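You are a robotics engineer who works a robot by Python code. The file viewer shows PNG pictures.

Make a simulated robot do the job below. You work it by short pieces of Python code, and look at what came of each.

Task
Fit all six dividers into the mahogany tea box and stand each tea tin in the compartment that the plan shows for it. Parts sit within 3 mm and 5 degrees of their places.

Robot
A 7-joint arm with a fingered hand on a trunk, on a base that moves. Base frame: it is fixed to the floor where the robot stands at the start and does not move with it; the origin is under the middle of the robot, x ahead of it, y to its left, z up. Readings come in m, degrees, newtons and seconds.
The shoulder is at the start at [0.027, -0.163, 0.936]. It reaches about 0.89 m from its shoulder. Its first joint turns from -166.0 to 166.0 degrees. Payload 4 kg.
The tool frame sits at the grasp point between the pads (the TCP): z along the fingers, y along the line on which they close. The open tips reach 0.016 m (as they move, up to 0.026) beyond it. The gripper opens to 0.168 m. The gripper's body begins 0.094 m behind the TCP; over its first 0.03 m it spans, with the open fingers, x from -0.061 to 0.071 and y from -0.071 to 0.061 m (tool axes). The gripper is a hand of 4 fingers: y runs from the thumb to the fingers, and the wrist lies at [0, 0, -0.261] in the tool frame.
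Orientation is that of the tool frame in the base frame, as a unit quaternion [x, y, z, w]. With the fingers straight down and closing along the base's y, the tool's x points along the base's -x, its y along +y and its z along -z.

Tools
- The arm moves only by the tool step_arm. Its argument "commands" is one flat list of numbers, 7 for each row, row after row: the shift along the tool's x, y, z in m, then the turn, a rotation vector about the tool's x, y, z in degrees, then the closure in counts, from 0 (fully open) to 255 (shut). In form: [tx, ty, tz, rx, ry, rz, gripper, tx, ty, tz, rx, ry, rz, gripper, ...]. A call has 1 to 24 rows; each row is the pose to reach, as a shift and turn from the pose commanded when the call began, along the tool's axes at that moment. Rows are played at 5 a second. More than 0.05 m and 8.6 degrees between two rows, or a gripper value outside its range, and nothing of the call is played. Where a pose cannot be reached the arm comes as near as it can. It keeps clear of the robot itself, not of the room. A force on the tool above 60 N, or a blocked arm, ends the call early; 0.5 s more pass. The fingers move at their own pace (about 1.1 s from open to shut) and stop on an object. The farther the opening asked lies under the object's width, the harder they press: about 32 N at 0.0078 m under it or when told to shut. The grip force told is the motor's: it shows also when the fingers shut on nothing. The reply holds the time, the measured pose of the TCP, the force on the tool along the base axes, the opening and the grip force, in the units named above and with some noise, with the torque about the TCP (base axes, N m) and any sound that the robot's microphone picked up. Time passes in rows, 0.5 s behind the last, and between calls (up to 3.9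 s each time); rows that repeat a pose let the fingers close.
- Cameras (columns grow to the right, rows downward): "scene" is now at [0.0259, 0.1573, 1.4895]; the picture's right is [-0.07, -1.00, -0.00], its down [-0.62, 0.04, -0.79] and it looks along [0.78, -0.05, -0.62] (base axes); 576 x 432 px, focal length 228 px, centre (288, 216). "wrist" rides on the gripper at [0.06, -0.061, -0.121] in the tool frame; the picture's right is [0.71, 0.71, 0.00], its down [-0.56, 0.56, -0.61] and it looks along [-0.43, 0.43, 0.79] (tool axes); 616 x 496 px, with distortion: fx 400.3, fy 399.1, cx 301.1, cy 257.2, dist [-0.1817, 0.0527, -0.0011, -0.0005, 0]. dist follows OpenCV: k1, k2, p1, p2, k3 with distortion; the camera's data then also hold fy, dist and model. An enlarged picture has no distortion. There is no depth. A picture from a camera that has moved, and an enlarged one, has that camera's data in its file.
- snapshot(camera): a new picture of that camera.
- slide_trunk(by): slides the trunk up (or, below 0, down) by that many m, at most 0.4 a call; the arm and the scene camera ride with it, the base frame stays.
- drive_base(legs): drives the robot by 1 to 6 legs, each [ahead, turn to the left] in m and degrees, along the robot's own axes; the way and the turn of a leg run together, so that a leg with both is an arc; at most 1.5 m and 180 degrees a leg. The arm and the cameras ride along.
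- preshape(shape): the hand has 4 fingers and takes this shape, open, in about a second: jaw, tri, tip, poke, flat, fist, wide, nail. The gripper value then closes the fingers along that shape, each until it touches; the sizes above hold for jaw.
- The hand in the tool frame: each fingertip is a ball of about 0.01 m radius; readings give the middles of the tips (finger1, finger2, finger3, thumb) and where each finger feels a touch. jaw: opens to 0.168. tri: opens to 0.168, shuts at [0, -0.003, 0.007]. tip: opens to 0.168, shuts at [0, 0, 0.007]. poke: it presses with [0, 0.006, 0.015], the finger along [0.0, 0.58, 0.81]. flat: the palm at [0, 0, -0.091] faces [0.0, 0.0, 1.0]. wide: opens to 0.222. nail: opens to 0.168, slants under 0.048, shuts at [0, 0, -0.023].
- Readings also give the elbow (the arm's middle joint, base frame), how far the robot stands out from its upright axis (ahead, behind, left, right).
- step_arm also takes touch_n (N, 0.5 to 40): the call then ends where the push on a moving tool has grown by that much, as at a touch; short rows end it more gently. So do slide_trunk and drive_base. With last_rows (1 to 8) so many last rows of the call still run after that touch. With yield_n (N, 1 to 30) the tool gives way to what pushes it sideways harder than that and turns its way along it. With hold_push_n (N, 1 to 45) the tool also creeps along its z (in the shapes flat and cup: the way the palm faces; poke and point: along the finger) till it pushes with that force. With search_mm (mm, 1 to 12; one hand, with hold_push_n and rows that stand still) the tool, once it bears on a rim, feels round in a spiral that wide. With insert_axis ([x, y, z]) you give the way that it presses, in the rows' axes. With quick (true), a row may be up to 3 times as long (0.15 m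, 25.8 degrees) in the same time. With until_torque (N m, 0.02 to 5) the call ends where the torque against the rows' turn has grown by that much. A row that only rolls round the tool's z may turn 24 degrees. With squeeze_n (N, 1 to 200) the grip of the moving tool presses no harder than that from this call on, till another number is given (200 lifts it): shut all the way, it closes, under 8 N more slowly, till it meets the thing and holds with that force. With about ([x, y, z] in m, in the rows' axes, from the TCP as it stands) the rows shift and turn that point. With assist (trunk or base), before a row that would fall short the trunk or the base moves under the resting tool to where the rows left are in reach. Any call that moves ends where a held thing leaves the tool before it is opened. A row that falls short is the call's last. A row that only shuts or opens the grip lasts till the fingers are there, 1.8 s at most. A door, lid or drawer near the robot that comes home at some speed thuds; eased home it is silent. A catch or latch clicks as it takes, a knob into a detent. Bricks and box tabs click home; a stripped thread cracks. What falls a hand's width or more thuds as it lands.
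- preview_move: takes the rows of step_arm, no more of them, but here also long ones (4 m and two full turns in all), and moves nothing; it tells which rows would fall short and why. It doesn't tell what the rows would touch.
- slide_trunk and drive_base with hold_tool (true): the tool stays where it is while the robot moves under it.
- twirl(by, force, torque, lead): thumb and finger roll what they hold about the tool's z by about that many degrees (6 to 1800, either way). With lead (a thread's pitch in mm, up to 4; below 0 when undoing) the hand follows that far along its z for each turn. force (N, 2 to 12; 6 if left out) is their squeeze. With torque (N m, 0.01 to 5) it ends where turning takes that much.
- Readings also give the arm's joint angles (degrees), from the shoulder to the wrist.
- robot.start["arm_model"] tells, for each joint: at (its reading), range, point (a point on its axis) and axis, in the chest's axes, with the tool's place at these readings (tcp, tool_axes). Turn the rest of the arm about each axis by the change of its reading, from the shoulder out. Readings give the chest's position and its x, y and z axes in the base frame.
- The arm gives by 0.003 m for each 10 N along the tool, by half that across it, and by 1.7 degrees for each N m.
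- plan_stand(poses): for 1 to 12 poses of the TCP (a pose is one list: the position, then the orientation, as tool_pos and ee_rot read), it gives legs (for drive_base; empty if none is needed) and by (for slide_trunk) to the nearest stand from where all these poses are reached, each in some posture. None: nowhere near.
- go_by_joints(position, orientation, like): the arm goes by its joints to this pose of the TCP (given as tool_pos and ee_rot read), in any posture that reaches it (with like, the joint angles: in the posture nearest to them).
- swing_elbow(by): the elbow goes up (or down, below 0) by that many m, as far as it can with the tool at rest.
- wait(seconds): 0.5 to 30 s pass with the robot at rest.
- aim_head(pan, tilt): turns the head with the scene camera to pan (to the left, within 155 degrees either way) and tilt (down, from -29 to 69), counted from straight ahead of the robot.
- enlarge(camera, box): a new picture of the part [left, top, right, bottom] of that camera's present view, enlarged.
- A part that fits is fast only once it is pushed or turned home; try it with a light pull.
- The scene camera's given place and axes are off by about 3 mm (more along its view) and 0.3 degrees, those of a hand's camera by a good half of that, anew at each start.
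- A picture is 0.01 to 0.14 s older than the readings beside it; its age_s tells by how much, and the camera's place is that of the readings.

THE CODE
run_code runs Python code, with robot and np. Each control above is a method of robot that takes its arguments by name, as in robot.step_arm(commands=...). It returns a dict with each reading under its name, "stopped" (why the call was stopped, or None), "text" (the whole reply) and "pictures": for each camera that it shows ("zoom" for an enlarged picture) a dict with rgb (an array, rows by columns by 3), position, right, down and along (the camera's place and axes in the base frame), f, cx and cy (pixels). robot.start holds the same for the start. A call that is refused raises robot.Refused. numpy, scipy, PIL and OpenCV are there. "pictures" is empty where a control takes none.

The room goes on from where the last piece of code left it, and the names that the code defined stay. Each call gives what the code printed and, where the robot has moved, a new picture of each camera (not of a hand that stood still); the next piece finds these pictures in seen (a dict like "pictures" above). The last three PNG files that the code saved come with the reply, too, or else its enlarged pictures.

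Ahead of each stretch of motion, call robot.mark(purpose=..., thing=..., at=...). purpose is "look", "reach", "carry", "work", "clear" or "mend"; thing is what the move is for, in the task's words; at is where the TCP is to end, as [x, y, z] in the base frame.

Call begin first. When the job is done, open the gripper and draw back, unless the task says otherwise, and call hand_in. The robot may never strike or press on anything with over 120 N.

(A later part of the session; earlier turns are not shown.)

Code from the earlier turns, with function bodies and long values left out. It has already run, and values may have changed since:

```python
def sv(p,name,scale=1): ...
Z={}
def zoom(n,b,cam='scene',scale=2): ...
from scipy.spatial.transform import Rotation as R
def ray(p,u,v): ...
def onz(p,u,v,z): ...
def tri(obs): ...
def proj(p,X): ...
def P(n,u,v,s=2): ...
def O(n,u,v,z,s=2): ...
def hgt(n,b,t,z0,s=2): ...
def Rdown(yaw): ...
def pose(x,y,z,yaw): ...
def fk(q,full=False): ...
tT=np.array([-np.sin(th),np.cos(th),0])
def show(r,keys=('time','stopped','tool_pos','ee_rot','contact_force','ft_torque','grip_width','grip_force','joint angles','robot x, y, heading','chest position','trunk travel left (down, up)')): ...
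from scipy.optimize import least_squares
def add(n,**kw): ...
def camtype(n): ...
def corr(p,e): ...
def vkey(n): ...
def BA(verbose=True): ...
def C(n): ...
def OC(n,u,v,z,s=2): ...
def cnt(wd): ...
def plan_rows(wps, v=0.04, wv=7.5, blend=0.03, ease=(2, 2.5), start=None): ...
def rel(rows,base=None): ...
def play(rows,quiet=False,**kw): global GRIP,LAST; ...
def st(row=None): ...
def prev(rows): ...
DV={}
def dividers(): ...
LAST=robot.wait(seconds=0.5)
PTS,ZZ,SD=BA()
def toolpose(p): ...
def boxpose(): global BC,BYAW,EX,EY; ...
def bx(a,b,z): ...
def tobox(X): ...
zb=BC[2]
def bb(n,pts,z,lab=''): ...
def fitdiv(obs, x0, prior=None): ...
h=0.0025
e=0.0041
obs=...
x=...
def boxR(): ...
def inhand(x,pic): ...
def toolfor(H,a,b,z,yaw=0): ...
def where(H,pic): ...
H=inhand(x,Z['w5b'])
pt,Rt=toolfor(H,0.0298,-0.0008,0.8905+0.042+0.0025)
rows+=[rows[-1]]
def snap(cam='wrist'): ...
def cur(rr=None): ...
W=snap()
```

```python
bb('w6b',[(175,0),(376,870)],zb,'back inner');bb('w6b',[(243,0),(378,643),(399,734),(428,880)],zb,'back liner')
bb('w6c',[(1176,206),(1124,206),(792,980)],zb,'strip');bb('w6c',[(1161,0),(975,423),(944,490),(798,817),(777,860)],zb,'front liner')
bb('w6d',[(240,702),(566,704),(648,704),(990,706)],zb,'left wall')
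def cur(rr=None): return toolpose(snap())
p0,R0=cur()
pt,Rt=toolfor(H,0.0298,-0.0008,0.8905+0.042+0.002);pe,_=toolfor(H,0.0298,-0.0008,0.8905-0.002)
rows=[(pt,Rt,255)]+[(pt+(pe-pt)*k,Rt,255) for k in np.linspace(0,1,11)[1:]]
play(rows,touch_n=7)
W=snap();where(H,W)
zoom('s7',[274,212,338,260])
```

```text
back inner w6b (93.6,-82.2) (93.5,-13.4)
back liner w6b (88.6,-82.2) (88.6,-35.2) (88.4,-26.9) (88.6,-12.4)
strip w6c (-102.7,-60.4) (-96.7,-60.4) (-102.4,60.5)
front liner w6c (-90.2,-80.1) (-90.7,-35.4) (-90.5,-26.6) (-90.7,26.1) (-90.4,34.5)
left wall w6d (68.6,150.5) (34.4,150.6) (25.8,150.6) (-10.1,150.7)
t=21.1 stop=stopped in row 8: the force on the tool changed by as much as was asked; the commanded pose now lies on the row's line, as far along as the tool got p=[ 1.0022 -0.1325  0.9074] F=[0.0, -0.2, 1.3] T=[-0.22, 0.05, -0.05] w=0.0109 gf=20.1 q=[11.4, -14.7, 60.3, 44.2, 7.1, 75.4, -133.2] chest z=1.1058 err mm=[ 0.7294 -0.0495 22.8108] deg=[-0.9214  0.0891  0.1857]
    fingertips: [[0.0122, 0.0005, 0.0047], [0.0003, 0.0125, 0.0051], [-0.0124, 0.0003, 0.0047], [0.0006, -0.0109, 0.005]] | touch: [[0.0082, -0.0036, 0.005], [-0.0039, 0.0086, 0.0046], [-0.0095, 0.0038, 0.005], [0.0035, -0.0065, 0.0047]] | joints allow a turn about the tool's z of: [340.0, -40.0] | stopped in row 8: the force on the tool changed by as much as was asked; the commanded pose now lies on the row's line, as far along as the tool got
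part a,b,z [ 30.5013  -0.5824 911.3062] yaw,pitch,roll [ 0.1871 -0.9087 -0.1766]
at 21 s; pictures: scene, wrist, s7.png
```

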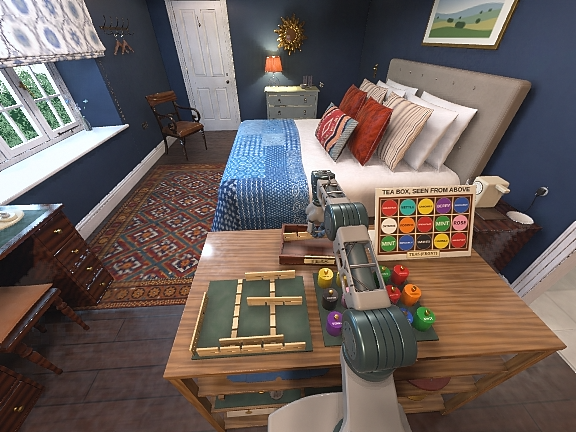

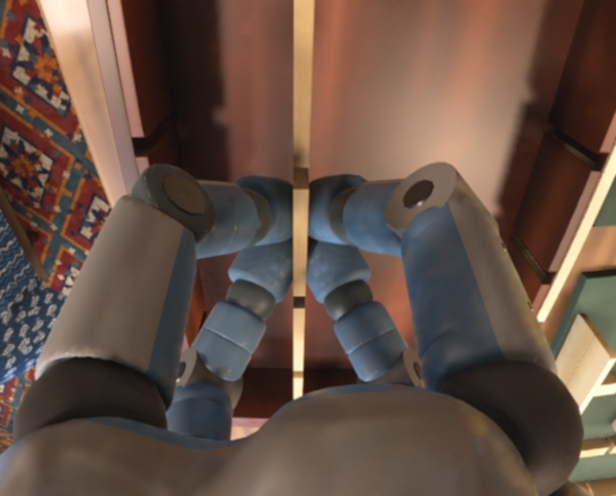

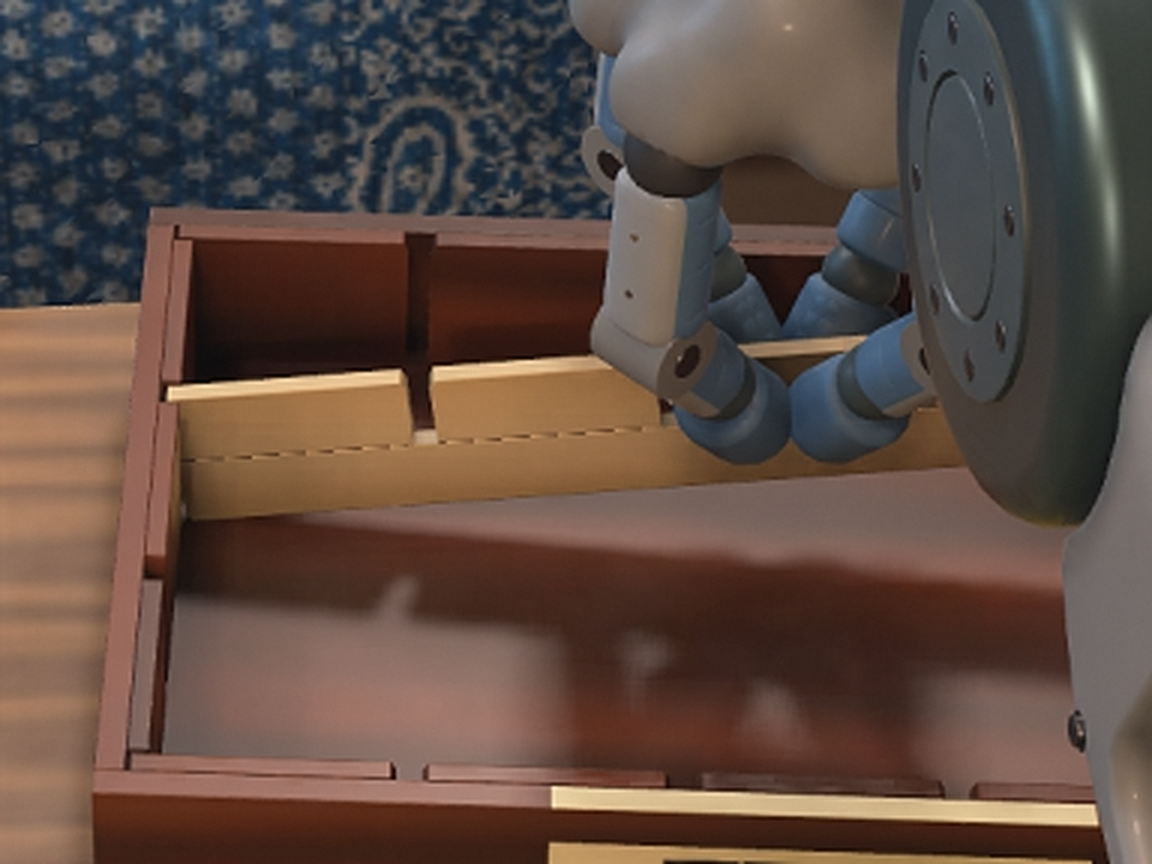

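```python
zoom('w7b',[100,0,340,190],cam='wrist');zoom('w7c',[430,20,616,290],cam='wrist');zoom('w7d',[210,150,390,440],cam='wrist')
```

```text
at 21 s; pictures: w7b.png, w7c.png, w7d.png
```

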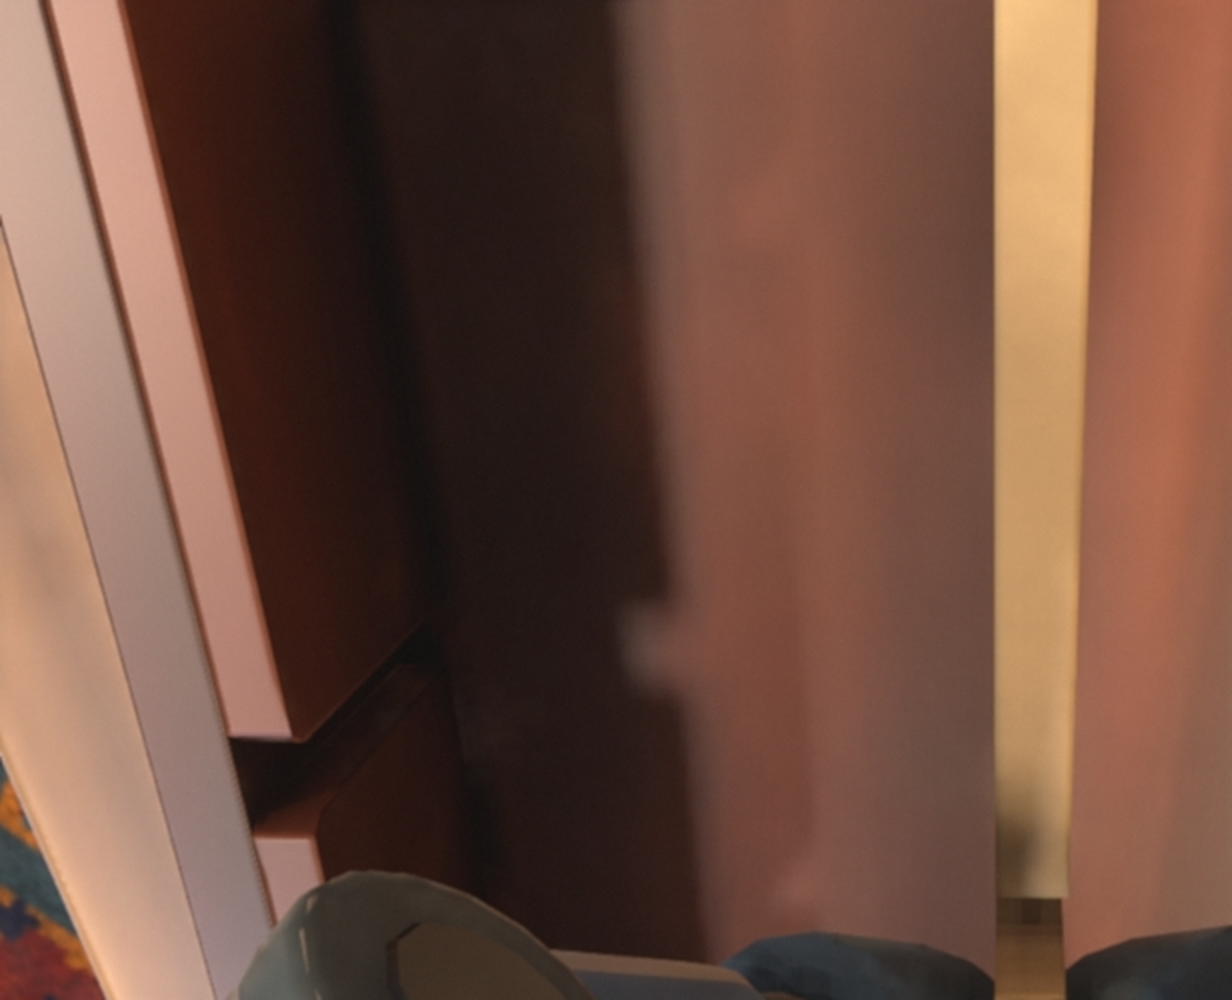

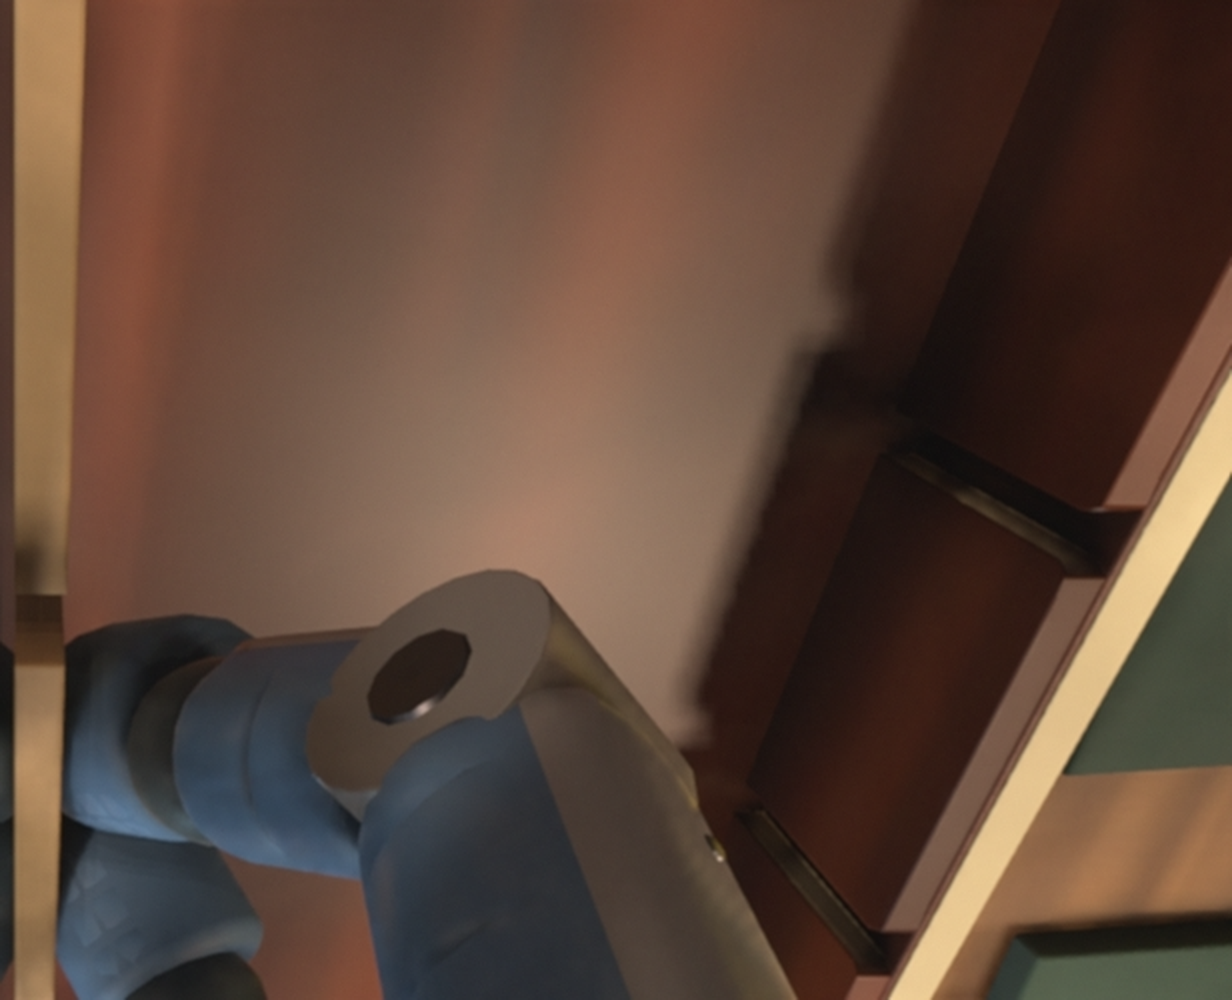

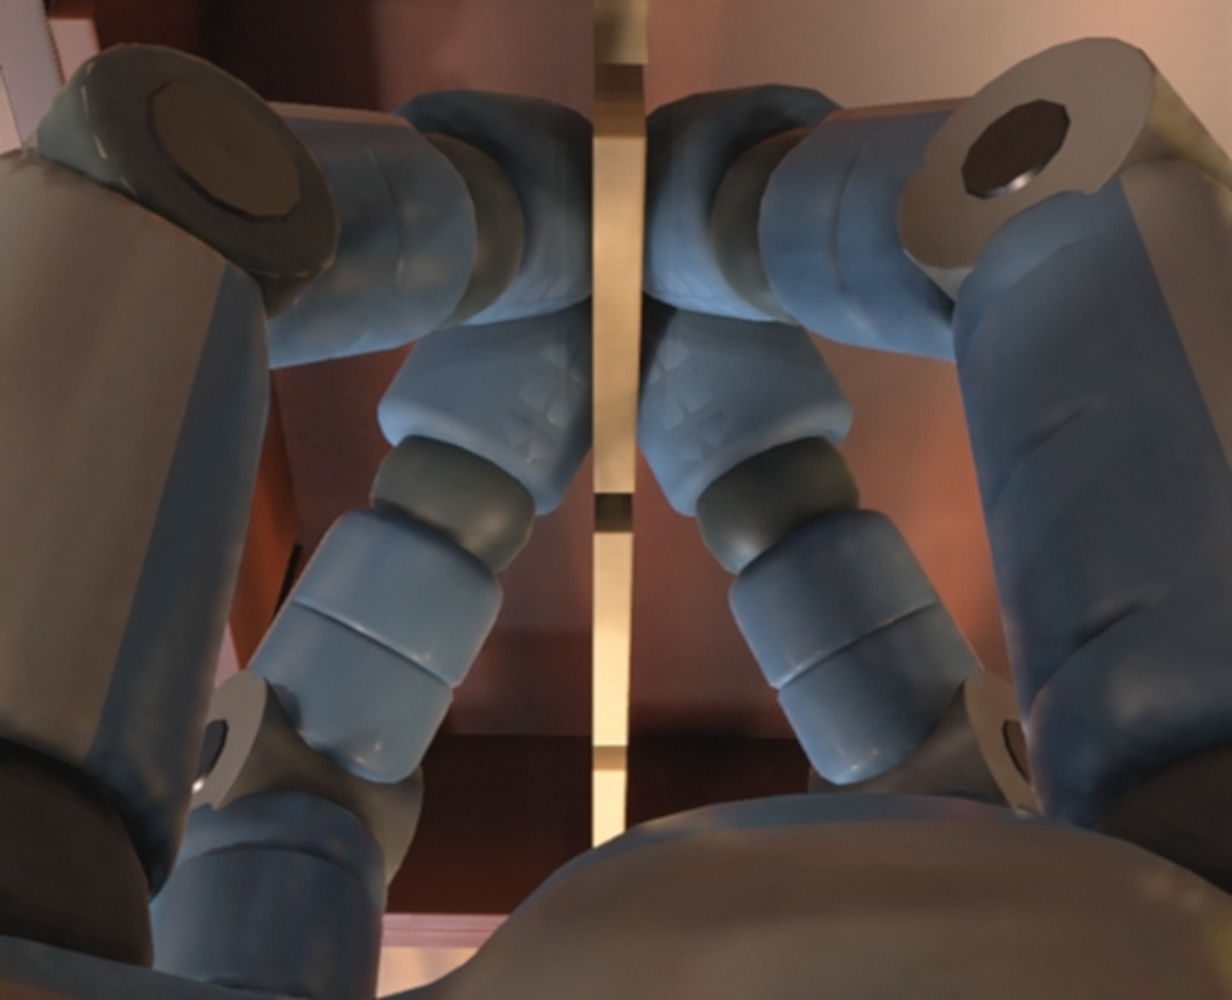

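```python
def fitdiv(obs,x0,sp=10.0):
    def world(x,L):
        Rm=R.from_euler('zxy',[x[3],x[4],x[5]],degrees=True).apply(np.array(L,float))
        return bx(x[0]+Rm[0],x[1]+Rm[1],x[2]+Rm[2])
    def res(x):
        o=[]
        for n,L,u,v in obs:
            o+=list((proj(C(n),world(x,L))[0]-[u/2,v/2])/(0.7 if camtype(n)=='w' else 1.5))
        o+=[x[4]/sp,x[5]/0.5]
        return np.array(o)
    s=least_squares(res,x0,x_scale=[.001,.001,.001,.1,.1,.1]);print('a,b,z mm',s.x[:3]*1000,'yaw,pitch,roll',s.x[3:],'res',np.round(s.fun,1))
    for L in [(0,0.154,-0.042),(0,-0.154,-0.042),(0,0.154,0),(0,-0.154,0)]: print('  corner',L,tobox(world(s.x,L))*1000)
    return s.x
obs=[('w7b',(h,-0.0305-e,0),996,897),('w7b',(-h,-0.0305-e,0),1068,897),('w7d',(h,-0.0305+e,0),593,137),('w7d',(-h,-0.0305+e,0),644,137),
('w7d',(h,0.0305-e,0),593,492),('w7d',(-h,0.0305-e,0),634,492),('w7d',(h,0.0305+e,0),593,532),('w7d',(-h,0.0305+e,0),633,532),('w7d',(h,0.0915-e,0),593,744),('w7d',(-h,0.0915-e,0),627,744),('w7d',(h,0.0915+e,0),593,769),
('s7',(0,0.0915+e,0),402,376),('s7',(0,0.0915-e,0),433,373),('s7',(0,0.153,0),167,393)]
x7=fitdiv(obs,[0.03,0,0.911,0,-8,0])
bb('w7b',[(48,0),(272,920)],zb,'back inner');bb('w7b',[(122,0),(292,738),(316,838)],zb,'back liner')
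bb('w7c',[(1101,507),(1063,577),(885,930),(852,978)],zb,'front liner');bb('w7c',[(1231,370),(891,999)],zb,'strip in')
bb('w7d',[(390,914),(500,915)],zb,'left wall')
bb('s7',[(151,207),(93,792)],zb,'scene BL FL');bb('bx',[(148,187),(110,577)],zb,'before')
bb('bx',[(980,331),(986,345),(1013,452),(1018,465)],zb,'right grooves');bb('bx',[(168,307),(166,319),(158,423),(156,436)],zb,'left grooves')
bb('bx',[(972,224),(1064,594),(163,200),(133,564)],zb,'inner corners')
```

```text
a,b,z mm [ 30.6608   0.8883 911.3845] yaw,pitch,roll [ 0.164  -7.7422 -0.0641] res [-0.7  0.3 -0.1  1.   0.5 -0.4  0.6  0.1  0.5 -1.3 -0.2 -0.9  0.5 -0.3 -0.5  0.   0.6 -0.1 -1.   0.1  0.6  0.9 -0.1 -0.6  0.6 -0.4  1.3 -0.7 -0.8 -0.1]
  corner (0, 0.154, -0.042) [ 30.2898 147.8257 849.0207]
  corner (0, -0.154, -0.042) [  31.1249 -157.3654  890.5142]
  corner (0, 0.154, 0) [ 30.2432 153.4838 890.6378]
  corner (0, -0.154, 0) [  31.0784 -151.7073  932.1313]
back inner w7b (94.4,-82.2) (94.8,-19.2)
back liner w7b (89.7,-82.2) (89.6,-34.8) (89.5,-26.5)
front liner w7c (-89.7,-35.0) (-89.5,-26.6) (-90.2,26.2) (-89.1,35.2)
strip in w7c (-95.9,-50.0) (-96.4,39.1)
left wall w7d (71.7,151.1) (50.7,151.0)
scene BL FL s7 (101.0,162.1) (-101.3,161.6)
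before bx (101.4,162.5) (-100.9,161.7)
right grooves bx (32.8,-148.3) (25.3,-149.2) (-29.1,-149.1) (-35.3,-149.7)
left grooves bx (32.5,150.5) (26.0,150.8) (-28.2,150.3) (-34.6,150.6)
inner corners bx (93.3,-155.5) (-94.2,-154.1) (93.8,156.2) (-94.8,154.4)
at 21 s; pictures: none, as the robot has not moved
```

```python
H=inhand(x7,Z['w7b'])
def toolfor(H,a,b,z,yaw=0,pitch=0,roll=0):
    Rd=boxR()*R.from_euler('zxy',[yaw,pitch,roll],degrees=True);Rt=Rd*H[1].inv();return bx(a,b,z)-Rt.apply(H[0]),Rt
def bycorner(H,a,bc_,zc,pitch,L=(0,-0.154,-0.042),yaw=0):
    o=R.from_euler('x',pitch,degrees=True).apply(L)
    return toolfor(H,a,bc_-o[1],zc-o[2],yaw,pitch)
robot.mark(purpose='mend',thing='long divider',at=list(bx(0.0305,0,0.888)))
rows=[(*bycorner(H,0.0304,bc_,zc,pi),255) for bc_,zc,pi in [(-0.157,0.8925,-7.2),(-0.1558,0.8935,-5.5),(-0.1543,0.8935,-3.6),(-0.1533,0.893,-2.2),(-0.1530,0.8925,-1.6),(-0.1530,0.8915,-1.4),(-0.1530,0.889,-1.2),(-0.1530,0.8865,-1.0),(-0.1530,0.8865,-1.0)]]
play(rows,squeeze_n=32)
W=snap();where(H,W)
zoom('s8',[274,212,338,260]);zoom('w8d',[210,150,390,440],cam='wrist')
```

```text
t=23.4 stop=None p=[ 1.0016 -0.1323  0.9218] F=[-1.7, -2.3, -1.0] T=[-0.08, 0.12, -0.04] w=0.011 gf=31.8 q=[10.1, -5.2, 60.2, 41.9, -23.6, 76.5, -111.2] chest z=1.1058 err mm=[-0.6771 -1.1198  0.0826] deg=[ 0.3129 -0.0582 -0.0296]
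    fingertips: [[0.0122, 0.0005, 0.0047], [0.0003, 0.0125, 0.0051], [-0.0114, 0.0002, 0.0041], [0.0006, -0.0109, 0.005]] | touch: [[0.0086, -0.0048, 0.0051], [-0.0038, 0.0071, 0.0053], [-0.0069, 0.003, 0.0047], [0.0037, -0.0065, 0.0046]] | joints allow a turn about the tool's z of: [280.0, -70.0]
part a,b,z [ 30.0701   0.4215 925.8952] yaw,pitch,roll [-0.0295 -0.6834  0.0331]
at 23 s; pictures: scene, wrist, s8.png, w8d.png
```

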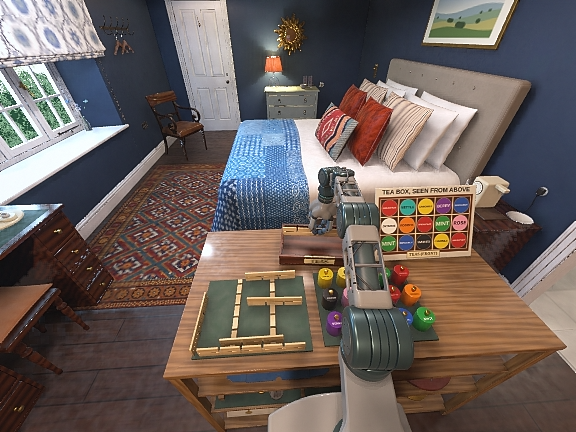

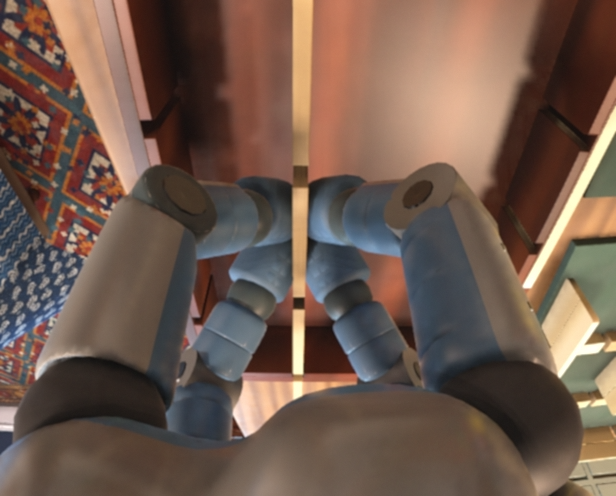

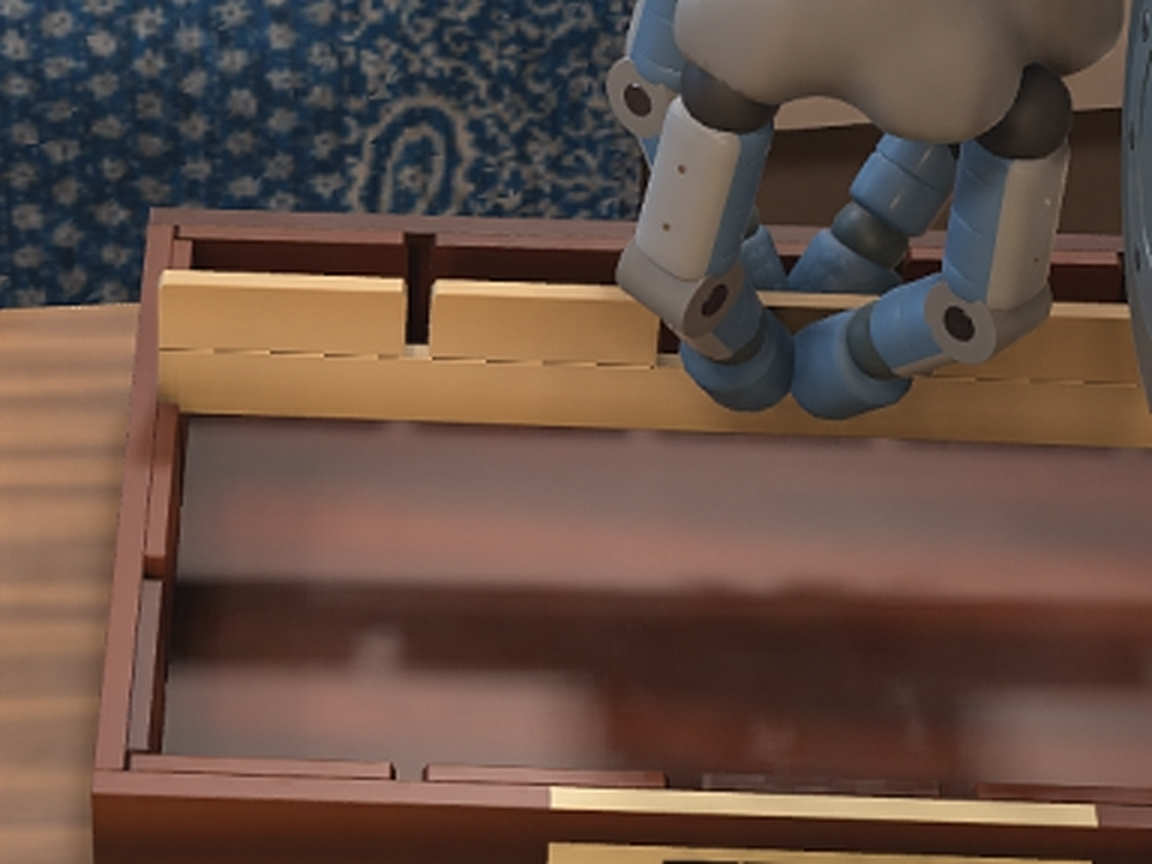

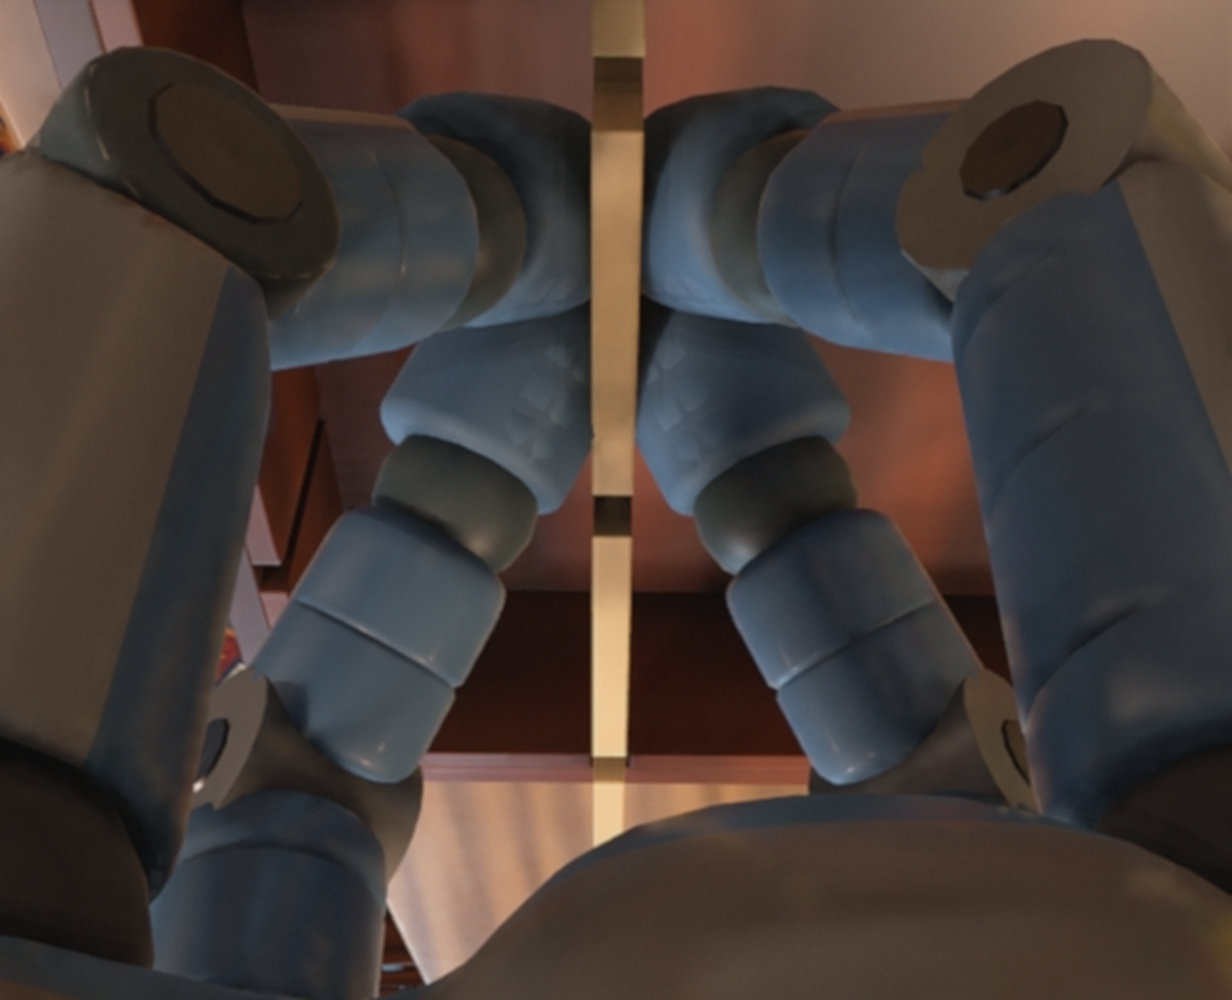

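```python
obs=[('w8d',(h,-0.0305-e,0),592,57),('w8d',(-h,-0.0305-e,0),644,57),('w8d',(h,-0.0305+e,0),592,130),('w8d',(-h,-0.0305+e,0),642,130),
('w8d',(h,0.0305-e,0),592,495),('w8d',(-h,0.0305-e,0),633,495),('w8d',(h,0.0305+e,0),592,535),('w8d',(-h,0.0305+e,0),632,535),('w8d',(h,0.0915-e,0),592,757),('w8d',(-h,0.0915-e,0),626,757),
('s8',(0,0.0915+e,0),404,283),('s8',(0,0.0915-e,0),435,285),('s8',(0,0.153,0),163,276)]
x8=fitdiv(obs,[0.03,0,0.926,0,0,0]);H=inhand(x8,Z['w8d'])
robot.mark(purpose='carry',thing='long divider',at=list(bx(0.0305,0,0.887)))
rows=[(*toolfor(H,x8[0]-0.0002,x8[1]-0.0004,z,x8[3],x8[4]*max(0,1-i/3),x8[5]),255) for i,z in enumerate(np.linspace(x8[2],0.8875,10)[1:])]
play(rows,touch_n=9)
W=snap();where(H,W)
zoom('s9',[274,212,338,260])
```

```text
a,b,z mm [ 30.2621   0.3252 925.7693] yaw,pitch,roll [ 0.0261  0.9454 -0.0686] res [-0.4 -0.9  0.5 -0.5 -0.3  0.5  0.4  0.9  0.2 -1.1 -0.5 -0.8  0.3  0.9 -0.6  1.2  0.6  0.  -0.8  0.2 -0.7  1.2  0.3  1.   0.4  0.2  0.1 -0.1]
  corner (0, 0.154, -0.042) [ 30.2391 154.9972 886.3159]
  corner (0, -0.154, -0.042) [  30.3856 -152.9608  881.2342]
  corner (0, 0.154, 0) [ 30.1888 154.3043 928.3102]
  corner (0, -0.154, 0) [  30.3354 -153.6538  923.2285]
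t=25.7 stop=None p=[ 1.0011 -0.1316  0.8843] F=[-1.3, -1.3, 7.7] T=[-0.03, 0.07, -0.05] w=0.0113 gf=32.4 q=[12.8, -10.4, 61.3, 46.9, -14.0, 70.5, -118.5] chest z=1.106 err mm=[-0.2034  1.1364  0.7722] deg=[ 0.0779 -0.1676 -0.0414]
    fingertips: [[0.0122, 0.0005, 0.0047], [0.0003, 0.0125, 0.0051], [-0.0114, 0.0002, 0.0041], [0.0006, -0.0109, 0.005]] | touch: [[0.0084, -0.0039, 0.0051], [-0.0033, 0.0069, 0.0056], [-0.0071, 0.0029, 0.0052], [0.0031, -0.0061, 0.0049]] | joints allow a turn about the tool's z of: [290.0, -80.0]
part a,b,z [ 29.5367   0.9496 888.2732] yaw,pitch,roll [-0.0156  0.122  -0.2074]
at 26 s; pictures: scene, wrist, s9.png
```

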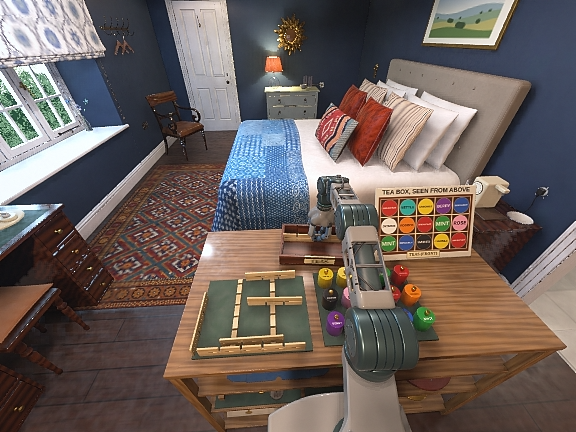

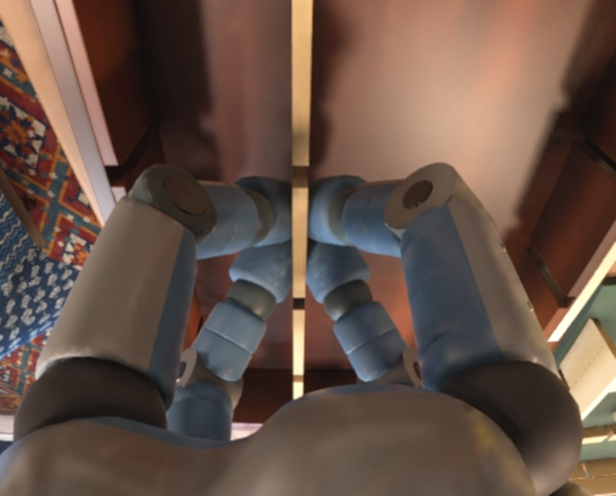

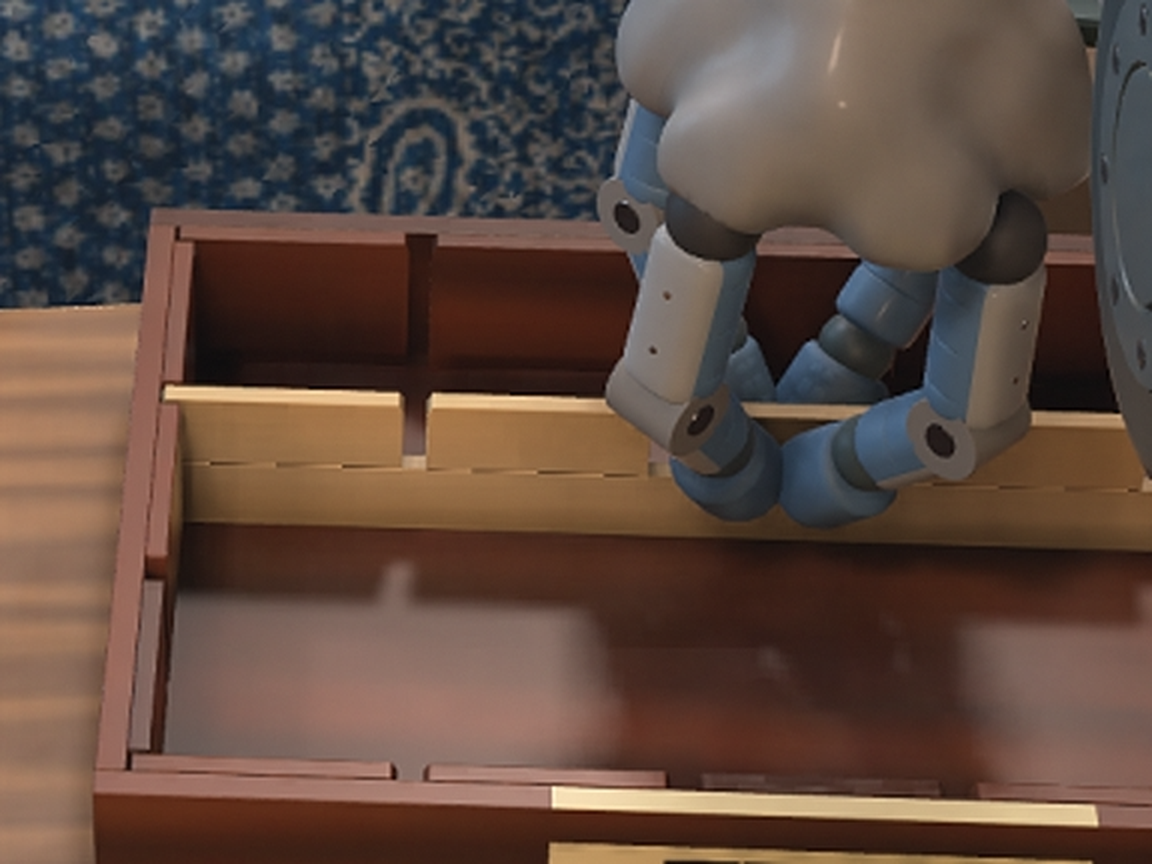

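```python
zoom('w9d',[210,150,390,440],cam='wrist')
bb('s9',[(400,398),(430,399),(165,393)],zb,'L2 slot');bb('s9',[(405,234),(437,235),(393,764),(427,765)],zb,'grooves')
dividers()
c,a=DV['L1'];u=np.array([np.cos(np.radians(a)),np.sin(np.radians(a)),0])
g1=c+0.123*u;g1[2]=0.8875;print(g1,g1@tT,PTS['p_S1r']@tT,PTS['p_L1b']@tT)
p0,R0=cur();R1=Rdown(a+135)
pa=p0-0.0007*EY+[0,0,0.0012]
rows=[(pa,R0,255),(pa,R0,cnt(0.024)),(pa,R0,cnt(0.024))]
GRIP=cnt(0.024)
rows+=plan_rows([(pa+[0,0,0.03],R0,cnt(0.024),0.02),(bx(-0.04,0.02,0.97),Rdown(30),cnt(0.024)),(g1+[0.04,-0.02,0.085],R1,cnt(0.018),0.045),(g1+[0,0,0.03],R1,cnt(0.018),0.025)],start=(pa,R0),v=0.045,blend=0.02)
prev(rows)
```

```text
L2 slot s9 (30.9,96.0) (30.8,88.6) (30.1,154.1)
grooves s9 (93.5,95.9) (93.5,87.6) (-89.9,95.3) (-89.8,87.7)
L1 (array([0.6108, 0.2071, 0.8866]), np.float64(-100.72247685837813)) 0.30767258643875267
S1 (array([0.6339, 0.2045, 0.8866]), np.float64(-100.02844977259903)) 0.18613753007020586
L2 (array([0.6723, 0.1809, 0.8866]), np.float64(-99.92726843784477)) 0.3080868987693646
S2 (array([0.7457, 0.1139, 0.8866]), np.float64(-102.9459584843091)) 0.18598140277488043
S3 (array([0.8546, 0.1095, 0.8866]), np.float64(-100.28245137316881)) 0.1863812761395372
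S4 (array([0.7324, 0.3593, 0.8866]), np.float64(-10.580605607931838)) 0.18525946401044235
[0.5879 0.0863 0.8875] 0.1870493009680398 0.21883776979354547 0.22218477558475005
19 rows: every row is in reach
fingertips at the last pose, as now bent (base frame): [[0.579, 0.077, 0.913], [0.582, 0.094, 0.913], [0.598, 0.09, 0.913], [0.595, 0.075, 0.913]]
at 26 s; pictures: scene, wrist, w9d.png
```

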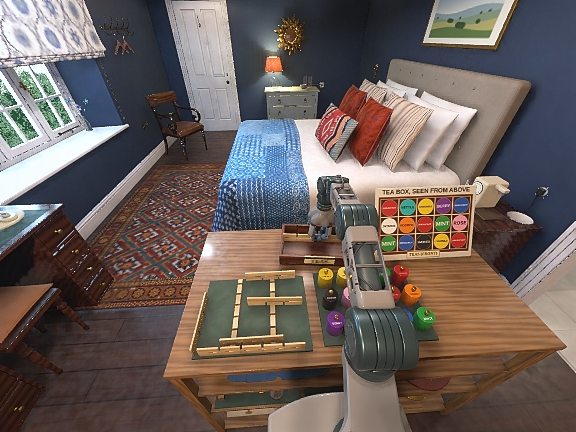

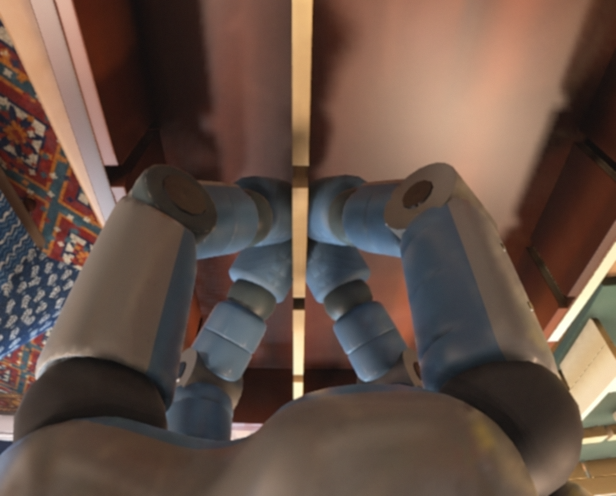

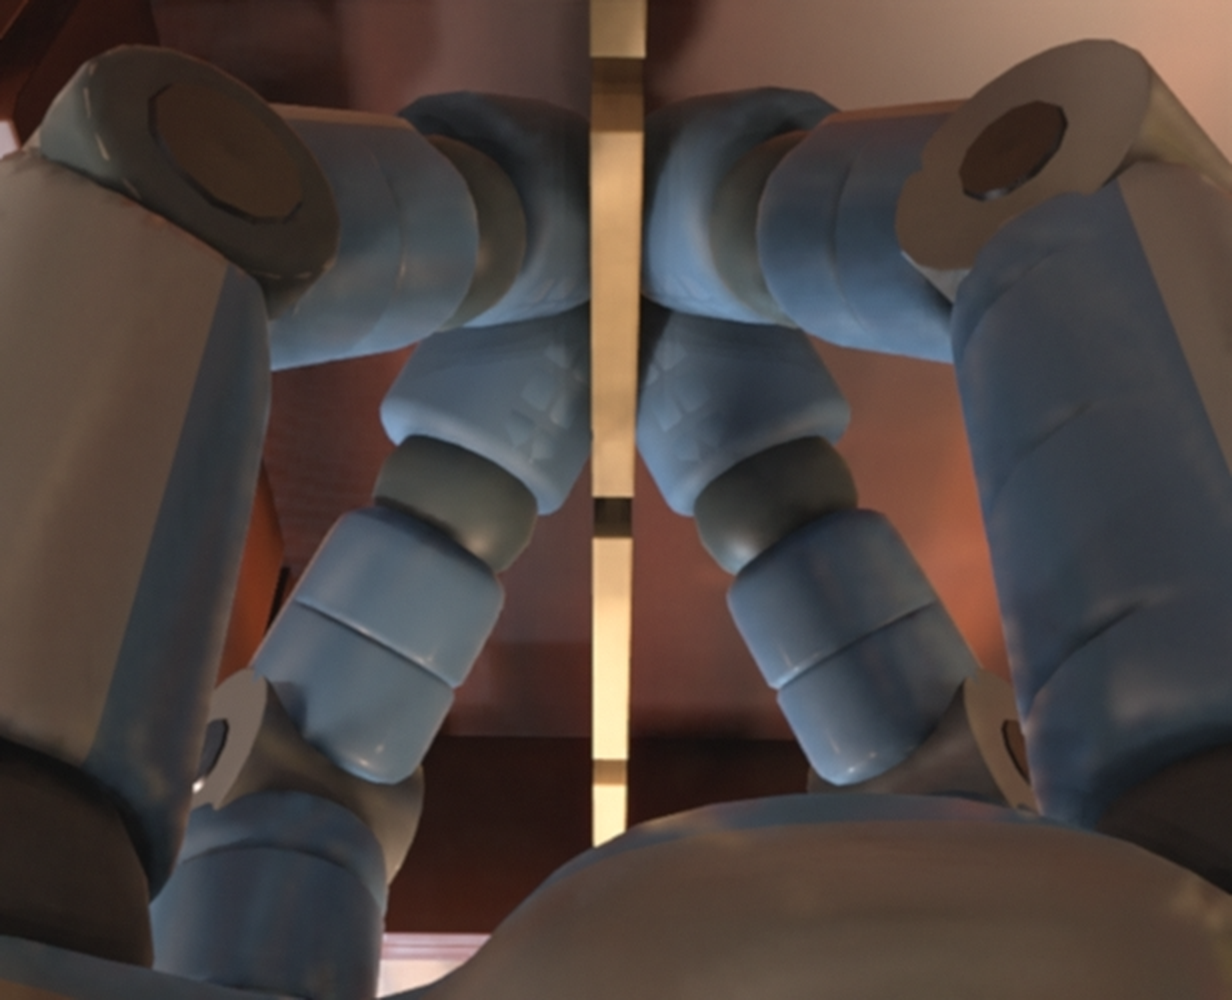

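```python
GRIP=255
p0,R0=cur()
robot.mark(purpose='work',thing='long divider',at=list(p0))
play([(p0+[0,0,-0.0025],R0,255)]*2)
p1,R1_=cur()
play([(p1+[0,0,0.003],R1_,255),(p1+[0,0,0.007]-0.0007*EY,R1_,255),(p1+[0,0,0.007]-0.0007*EY,R1_,255)])
zoom('s10',[274,212,338,260])
```

```text
t=26.6 stop=None p=[ 1.0011 -0.1316  0.8843] F=[-1.7, -0.6, 9.6] T=[-0.08, 0.04, -0.01] w=0.0113 gf=32.1 q=[12.8, -10.5, 61.3, 47.0, -13.9, 70.5, -118.6] chest z=1.105 err mm=[0.0403 0.0255 2.4732] deg=[-0.0362 -0.0662 -0.0057]
    fingertips: [[0.0122, 0.0005, 0.0047], [0.0003, 0.0125, 0.0051], [-0.0114, 0.0002, 0.0041], [0.0006, -0.0109, 0.005]] | touch: [[0.0081, -0.0041, 0.0051], [-0.0037, 0.0075, 0.0047], [-0.0074, 0.0024, 0.0048], [0.0027, -0.0072, 0.0043]] | joints allow a turn about the tool's z of: [290.0, -80.0]
t=27.7 stop=None p=[ 1.0019 -0.1322  0.8869] F=[0.5, 0.4, 0.3] T=[-0.04, 0.03, 0.01] w=0.0113 gf=32.1 q=[12.7, -10.2, 61.2, 46.8, -14.4, 70.9, -118.3] chest z=1.1061 err mm=[ 0.931  -0.0143 -4.324 ] deg=[ 0.0741  0.09   -0.07  ]
    fingertips: [[0.0122, 0.0005, 0.0047], [0.0003, 0.0125, 0.0051], [-0.0114, 0.0002, 0.0041], [0.0006, -0.0109, 0.005]] | touch: [[0.0076, -0.0041, 0.0051], [-0.0042, 0.0074, 0.0044], [-0.0072, 0.0016, 0.0051], [0.0024, -0.0081, 0.0055]] | joints allow a turn about the tool's z of: [290.0, -80.0]
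at 28 s; pictures: scene, wrist, s10.png
```

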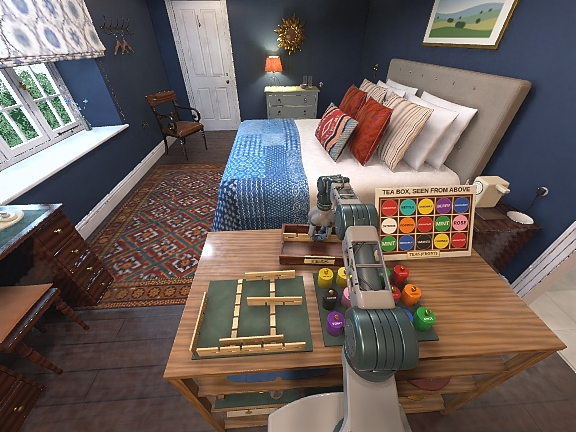

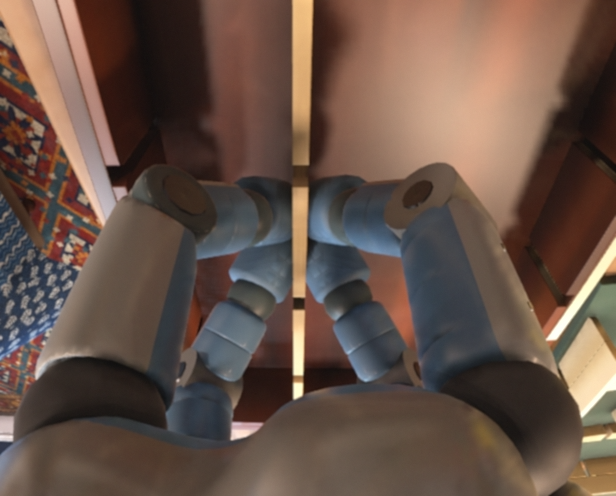

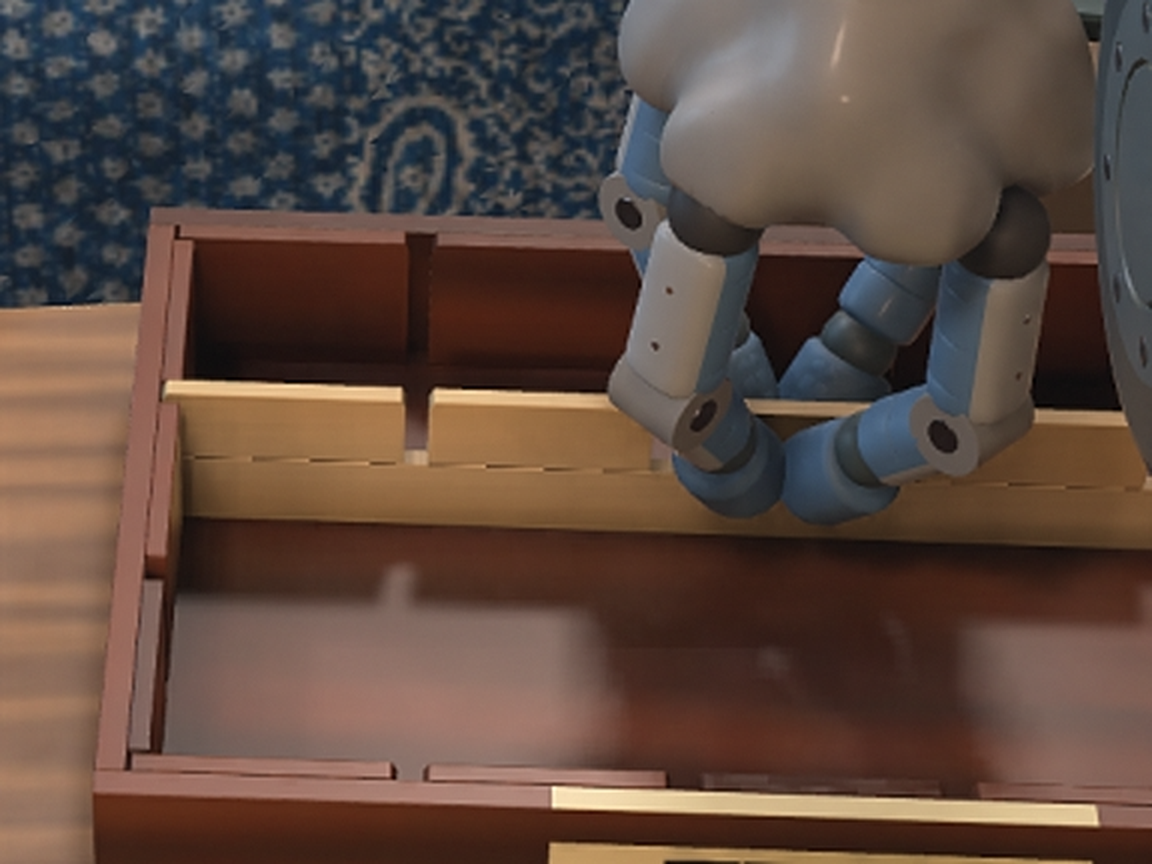

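```python
p0,R0=cur();R1=Rdown(a+135)
pa=p0+[0,0,-0.002]
robot.mark(purpose='clear',thing='long divider',at=list(pa+[0,0,0.05]))
rows=[(pa,R0,255),(pa,R0,cnt(0.024))]
GRIP=cnt(0.024)
rest=plan_rows([(pa+[0,0,0.03],R0,cnt(0.024),0.02),(bx(-0.04,0.02,0.97),Rdown(30),cnt(0.024)),(g1+[0.04,-0.02,0.085],R1,cnt(0.018),0.045),(g1+[0,0,0.03],R1,cnt(0.018),0.025)],start=(pa,R0),v=0.045,blend=0.02)
play(rows+rest[:4])
robot.mark(purpose='reach',thing='second long divider',at=list(g1))
play(rest[4:]+[rest[-1]])
zoom('w11a',[170,0,430,340],cam='wrist');zoom('s11',[270,208,366,280]);zoom('s11b',[236,300,332,372])
```

```text
t=30.0 stop=None p=[ 0.947  -0.097   0.9602] F=[0.0, 0.6, -0.2] T=[0.02, 0.01, 0.0] w=0.0243 gf=0.1 q=[16.9, -22.5, 39.7, 70.0, -2.6, 70.2, -122.3] chest z=1.1061 err mm=[ 0.6832  0.1144 -1.4895] deg=[0.2481 0.0642 0.1742]
    fingertips: [[0.0213, 0.0001, 0.0062], [0.0004, 0.0206, 0.007], [-0.022, 0.0006, 0.0063], [0.0007, -0.022, 0.0074]] | joints allow a turn about the tool's z of: [310.0, -50.0]
t=32.8 stop=None p=[0.5857 0.0836 0.9189] F=[0.0, -1.0, 0.2] T=[-0.03, 0.0, 0.01] w=0.0189 gf=0.1 q=[23.5, -86.9, -9.6, 147.9, 0.3, 42.0, -71.3] chest z=1.1065 err mm=[-2.2132 -2.6423  1.4386] deg=[-0.2443  0.0165 -0.0618]
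    fingertips: [[0.0186, -0.0001, 0.0061], [-0.0006, 0.019, 0.0061], [-0.0194, -0.0006, 0.0074], [-0.0003, -0.0191, 0.0072]] | joints allow a turn about the tool's z of: [240.0, -100.0]
at 33 s; pictures: scene, wrist, w11a.png, s11.png, s11b.png
```

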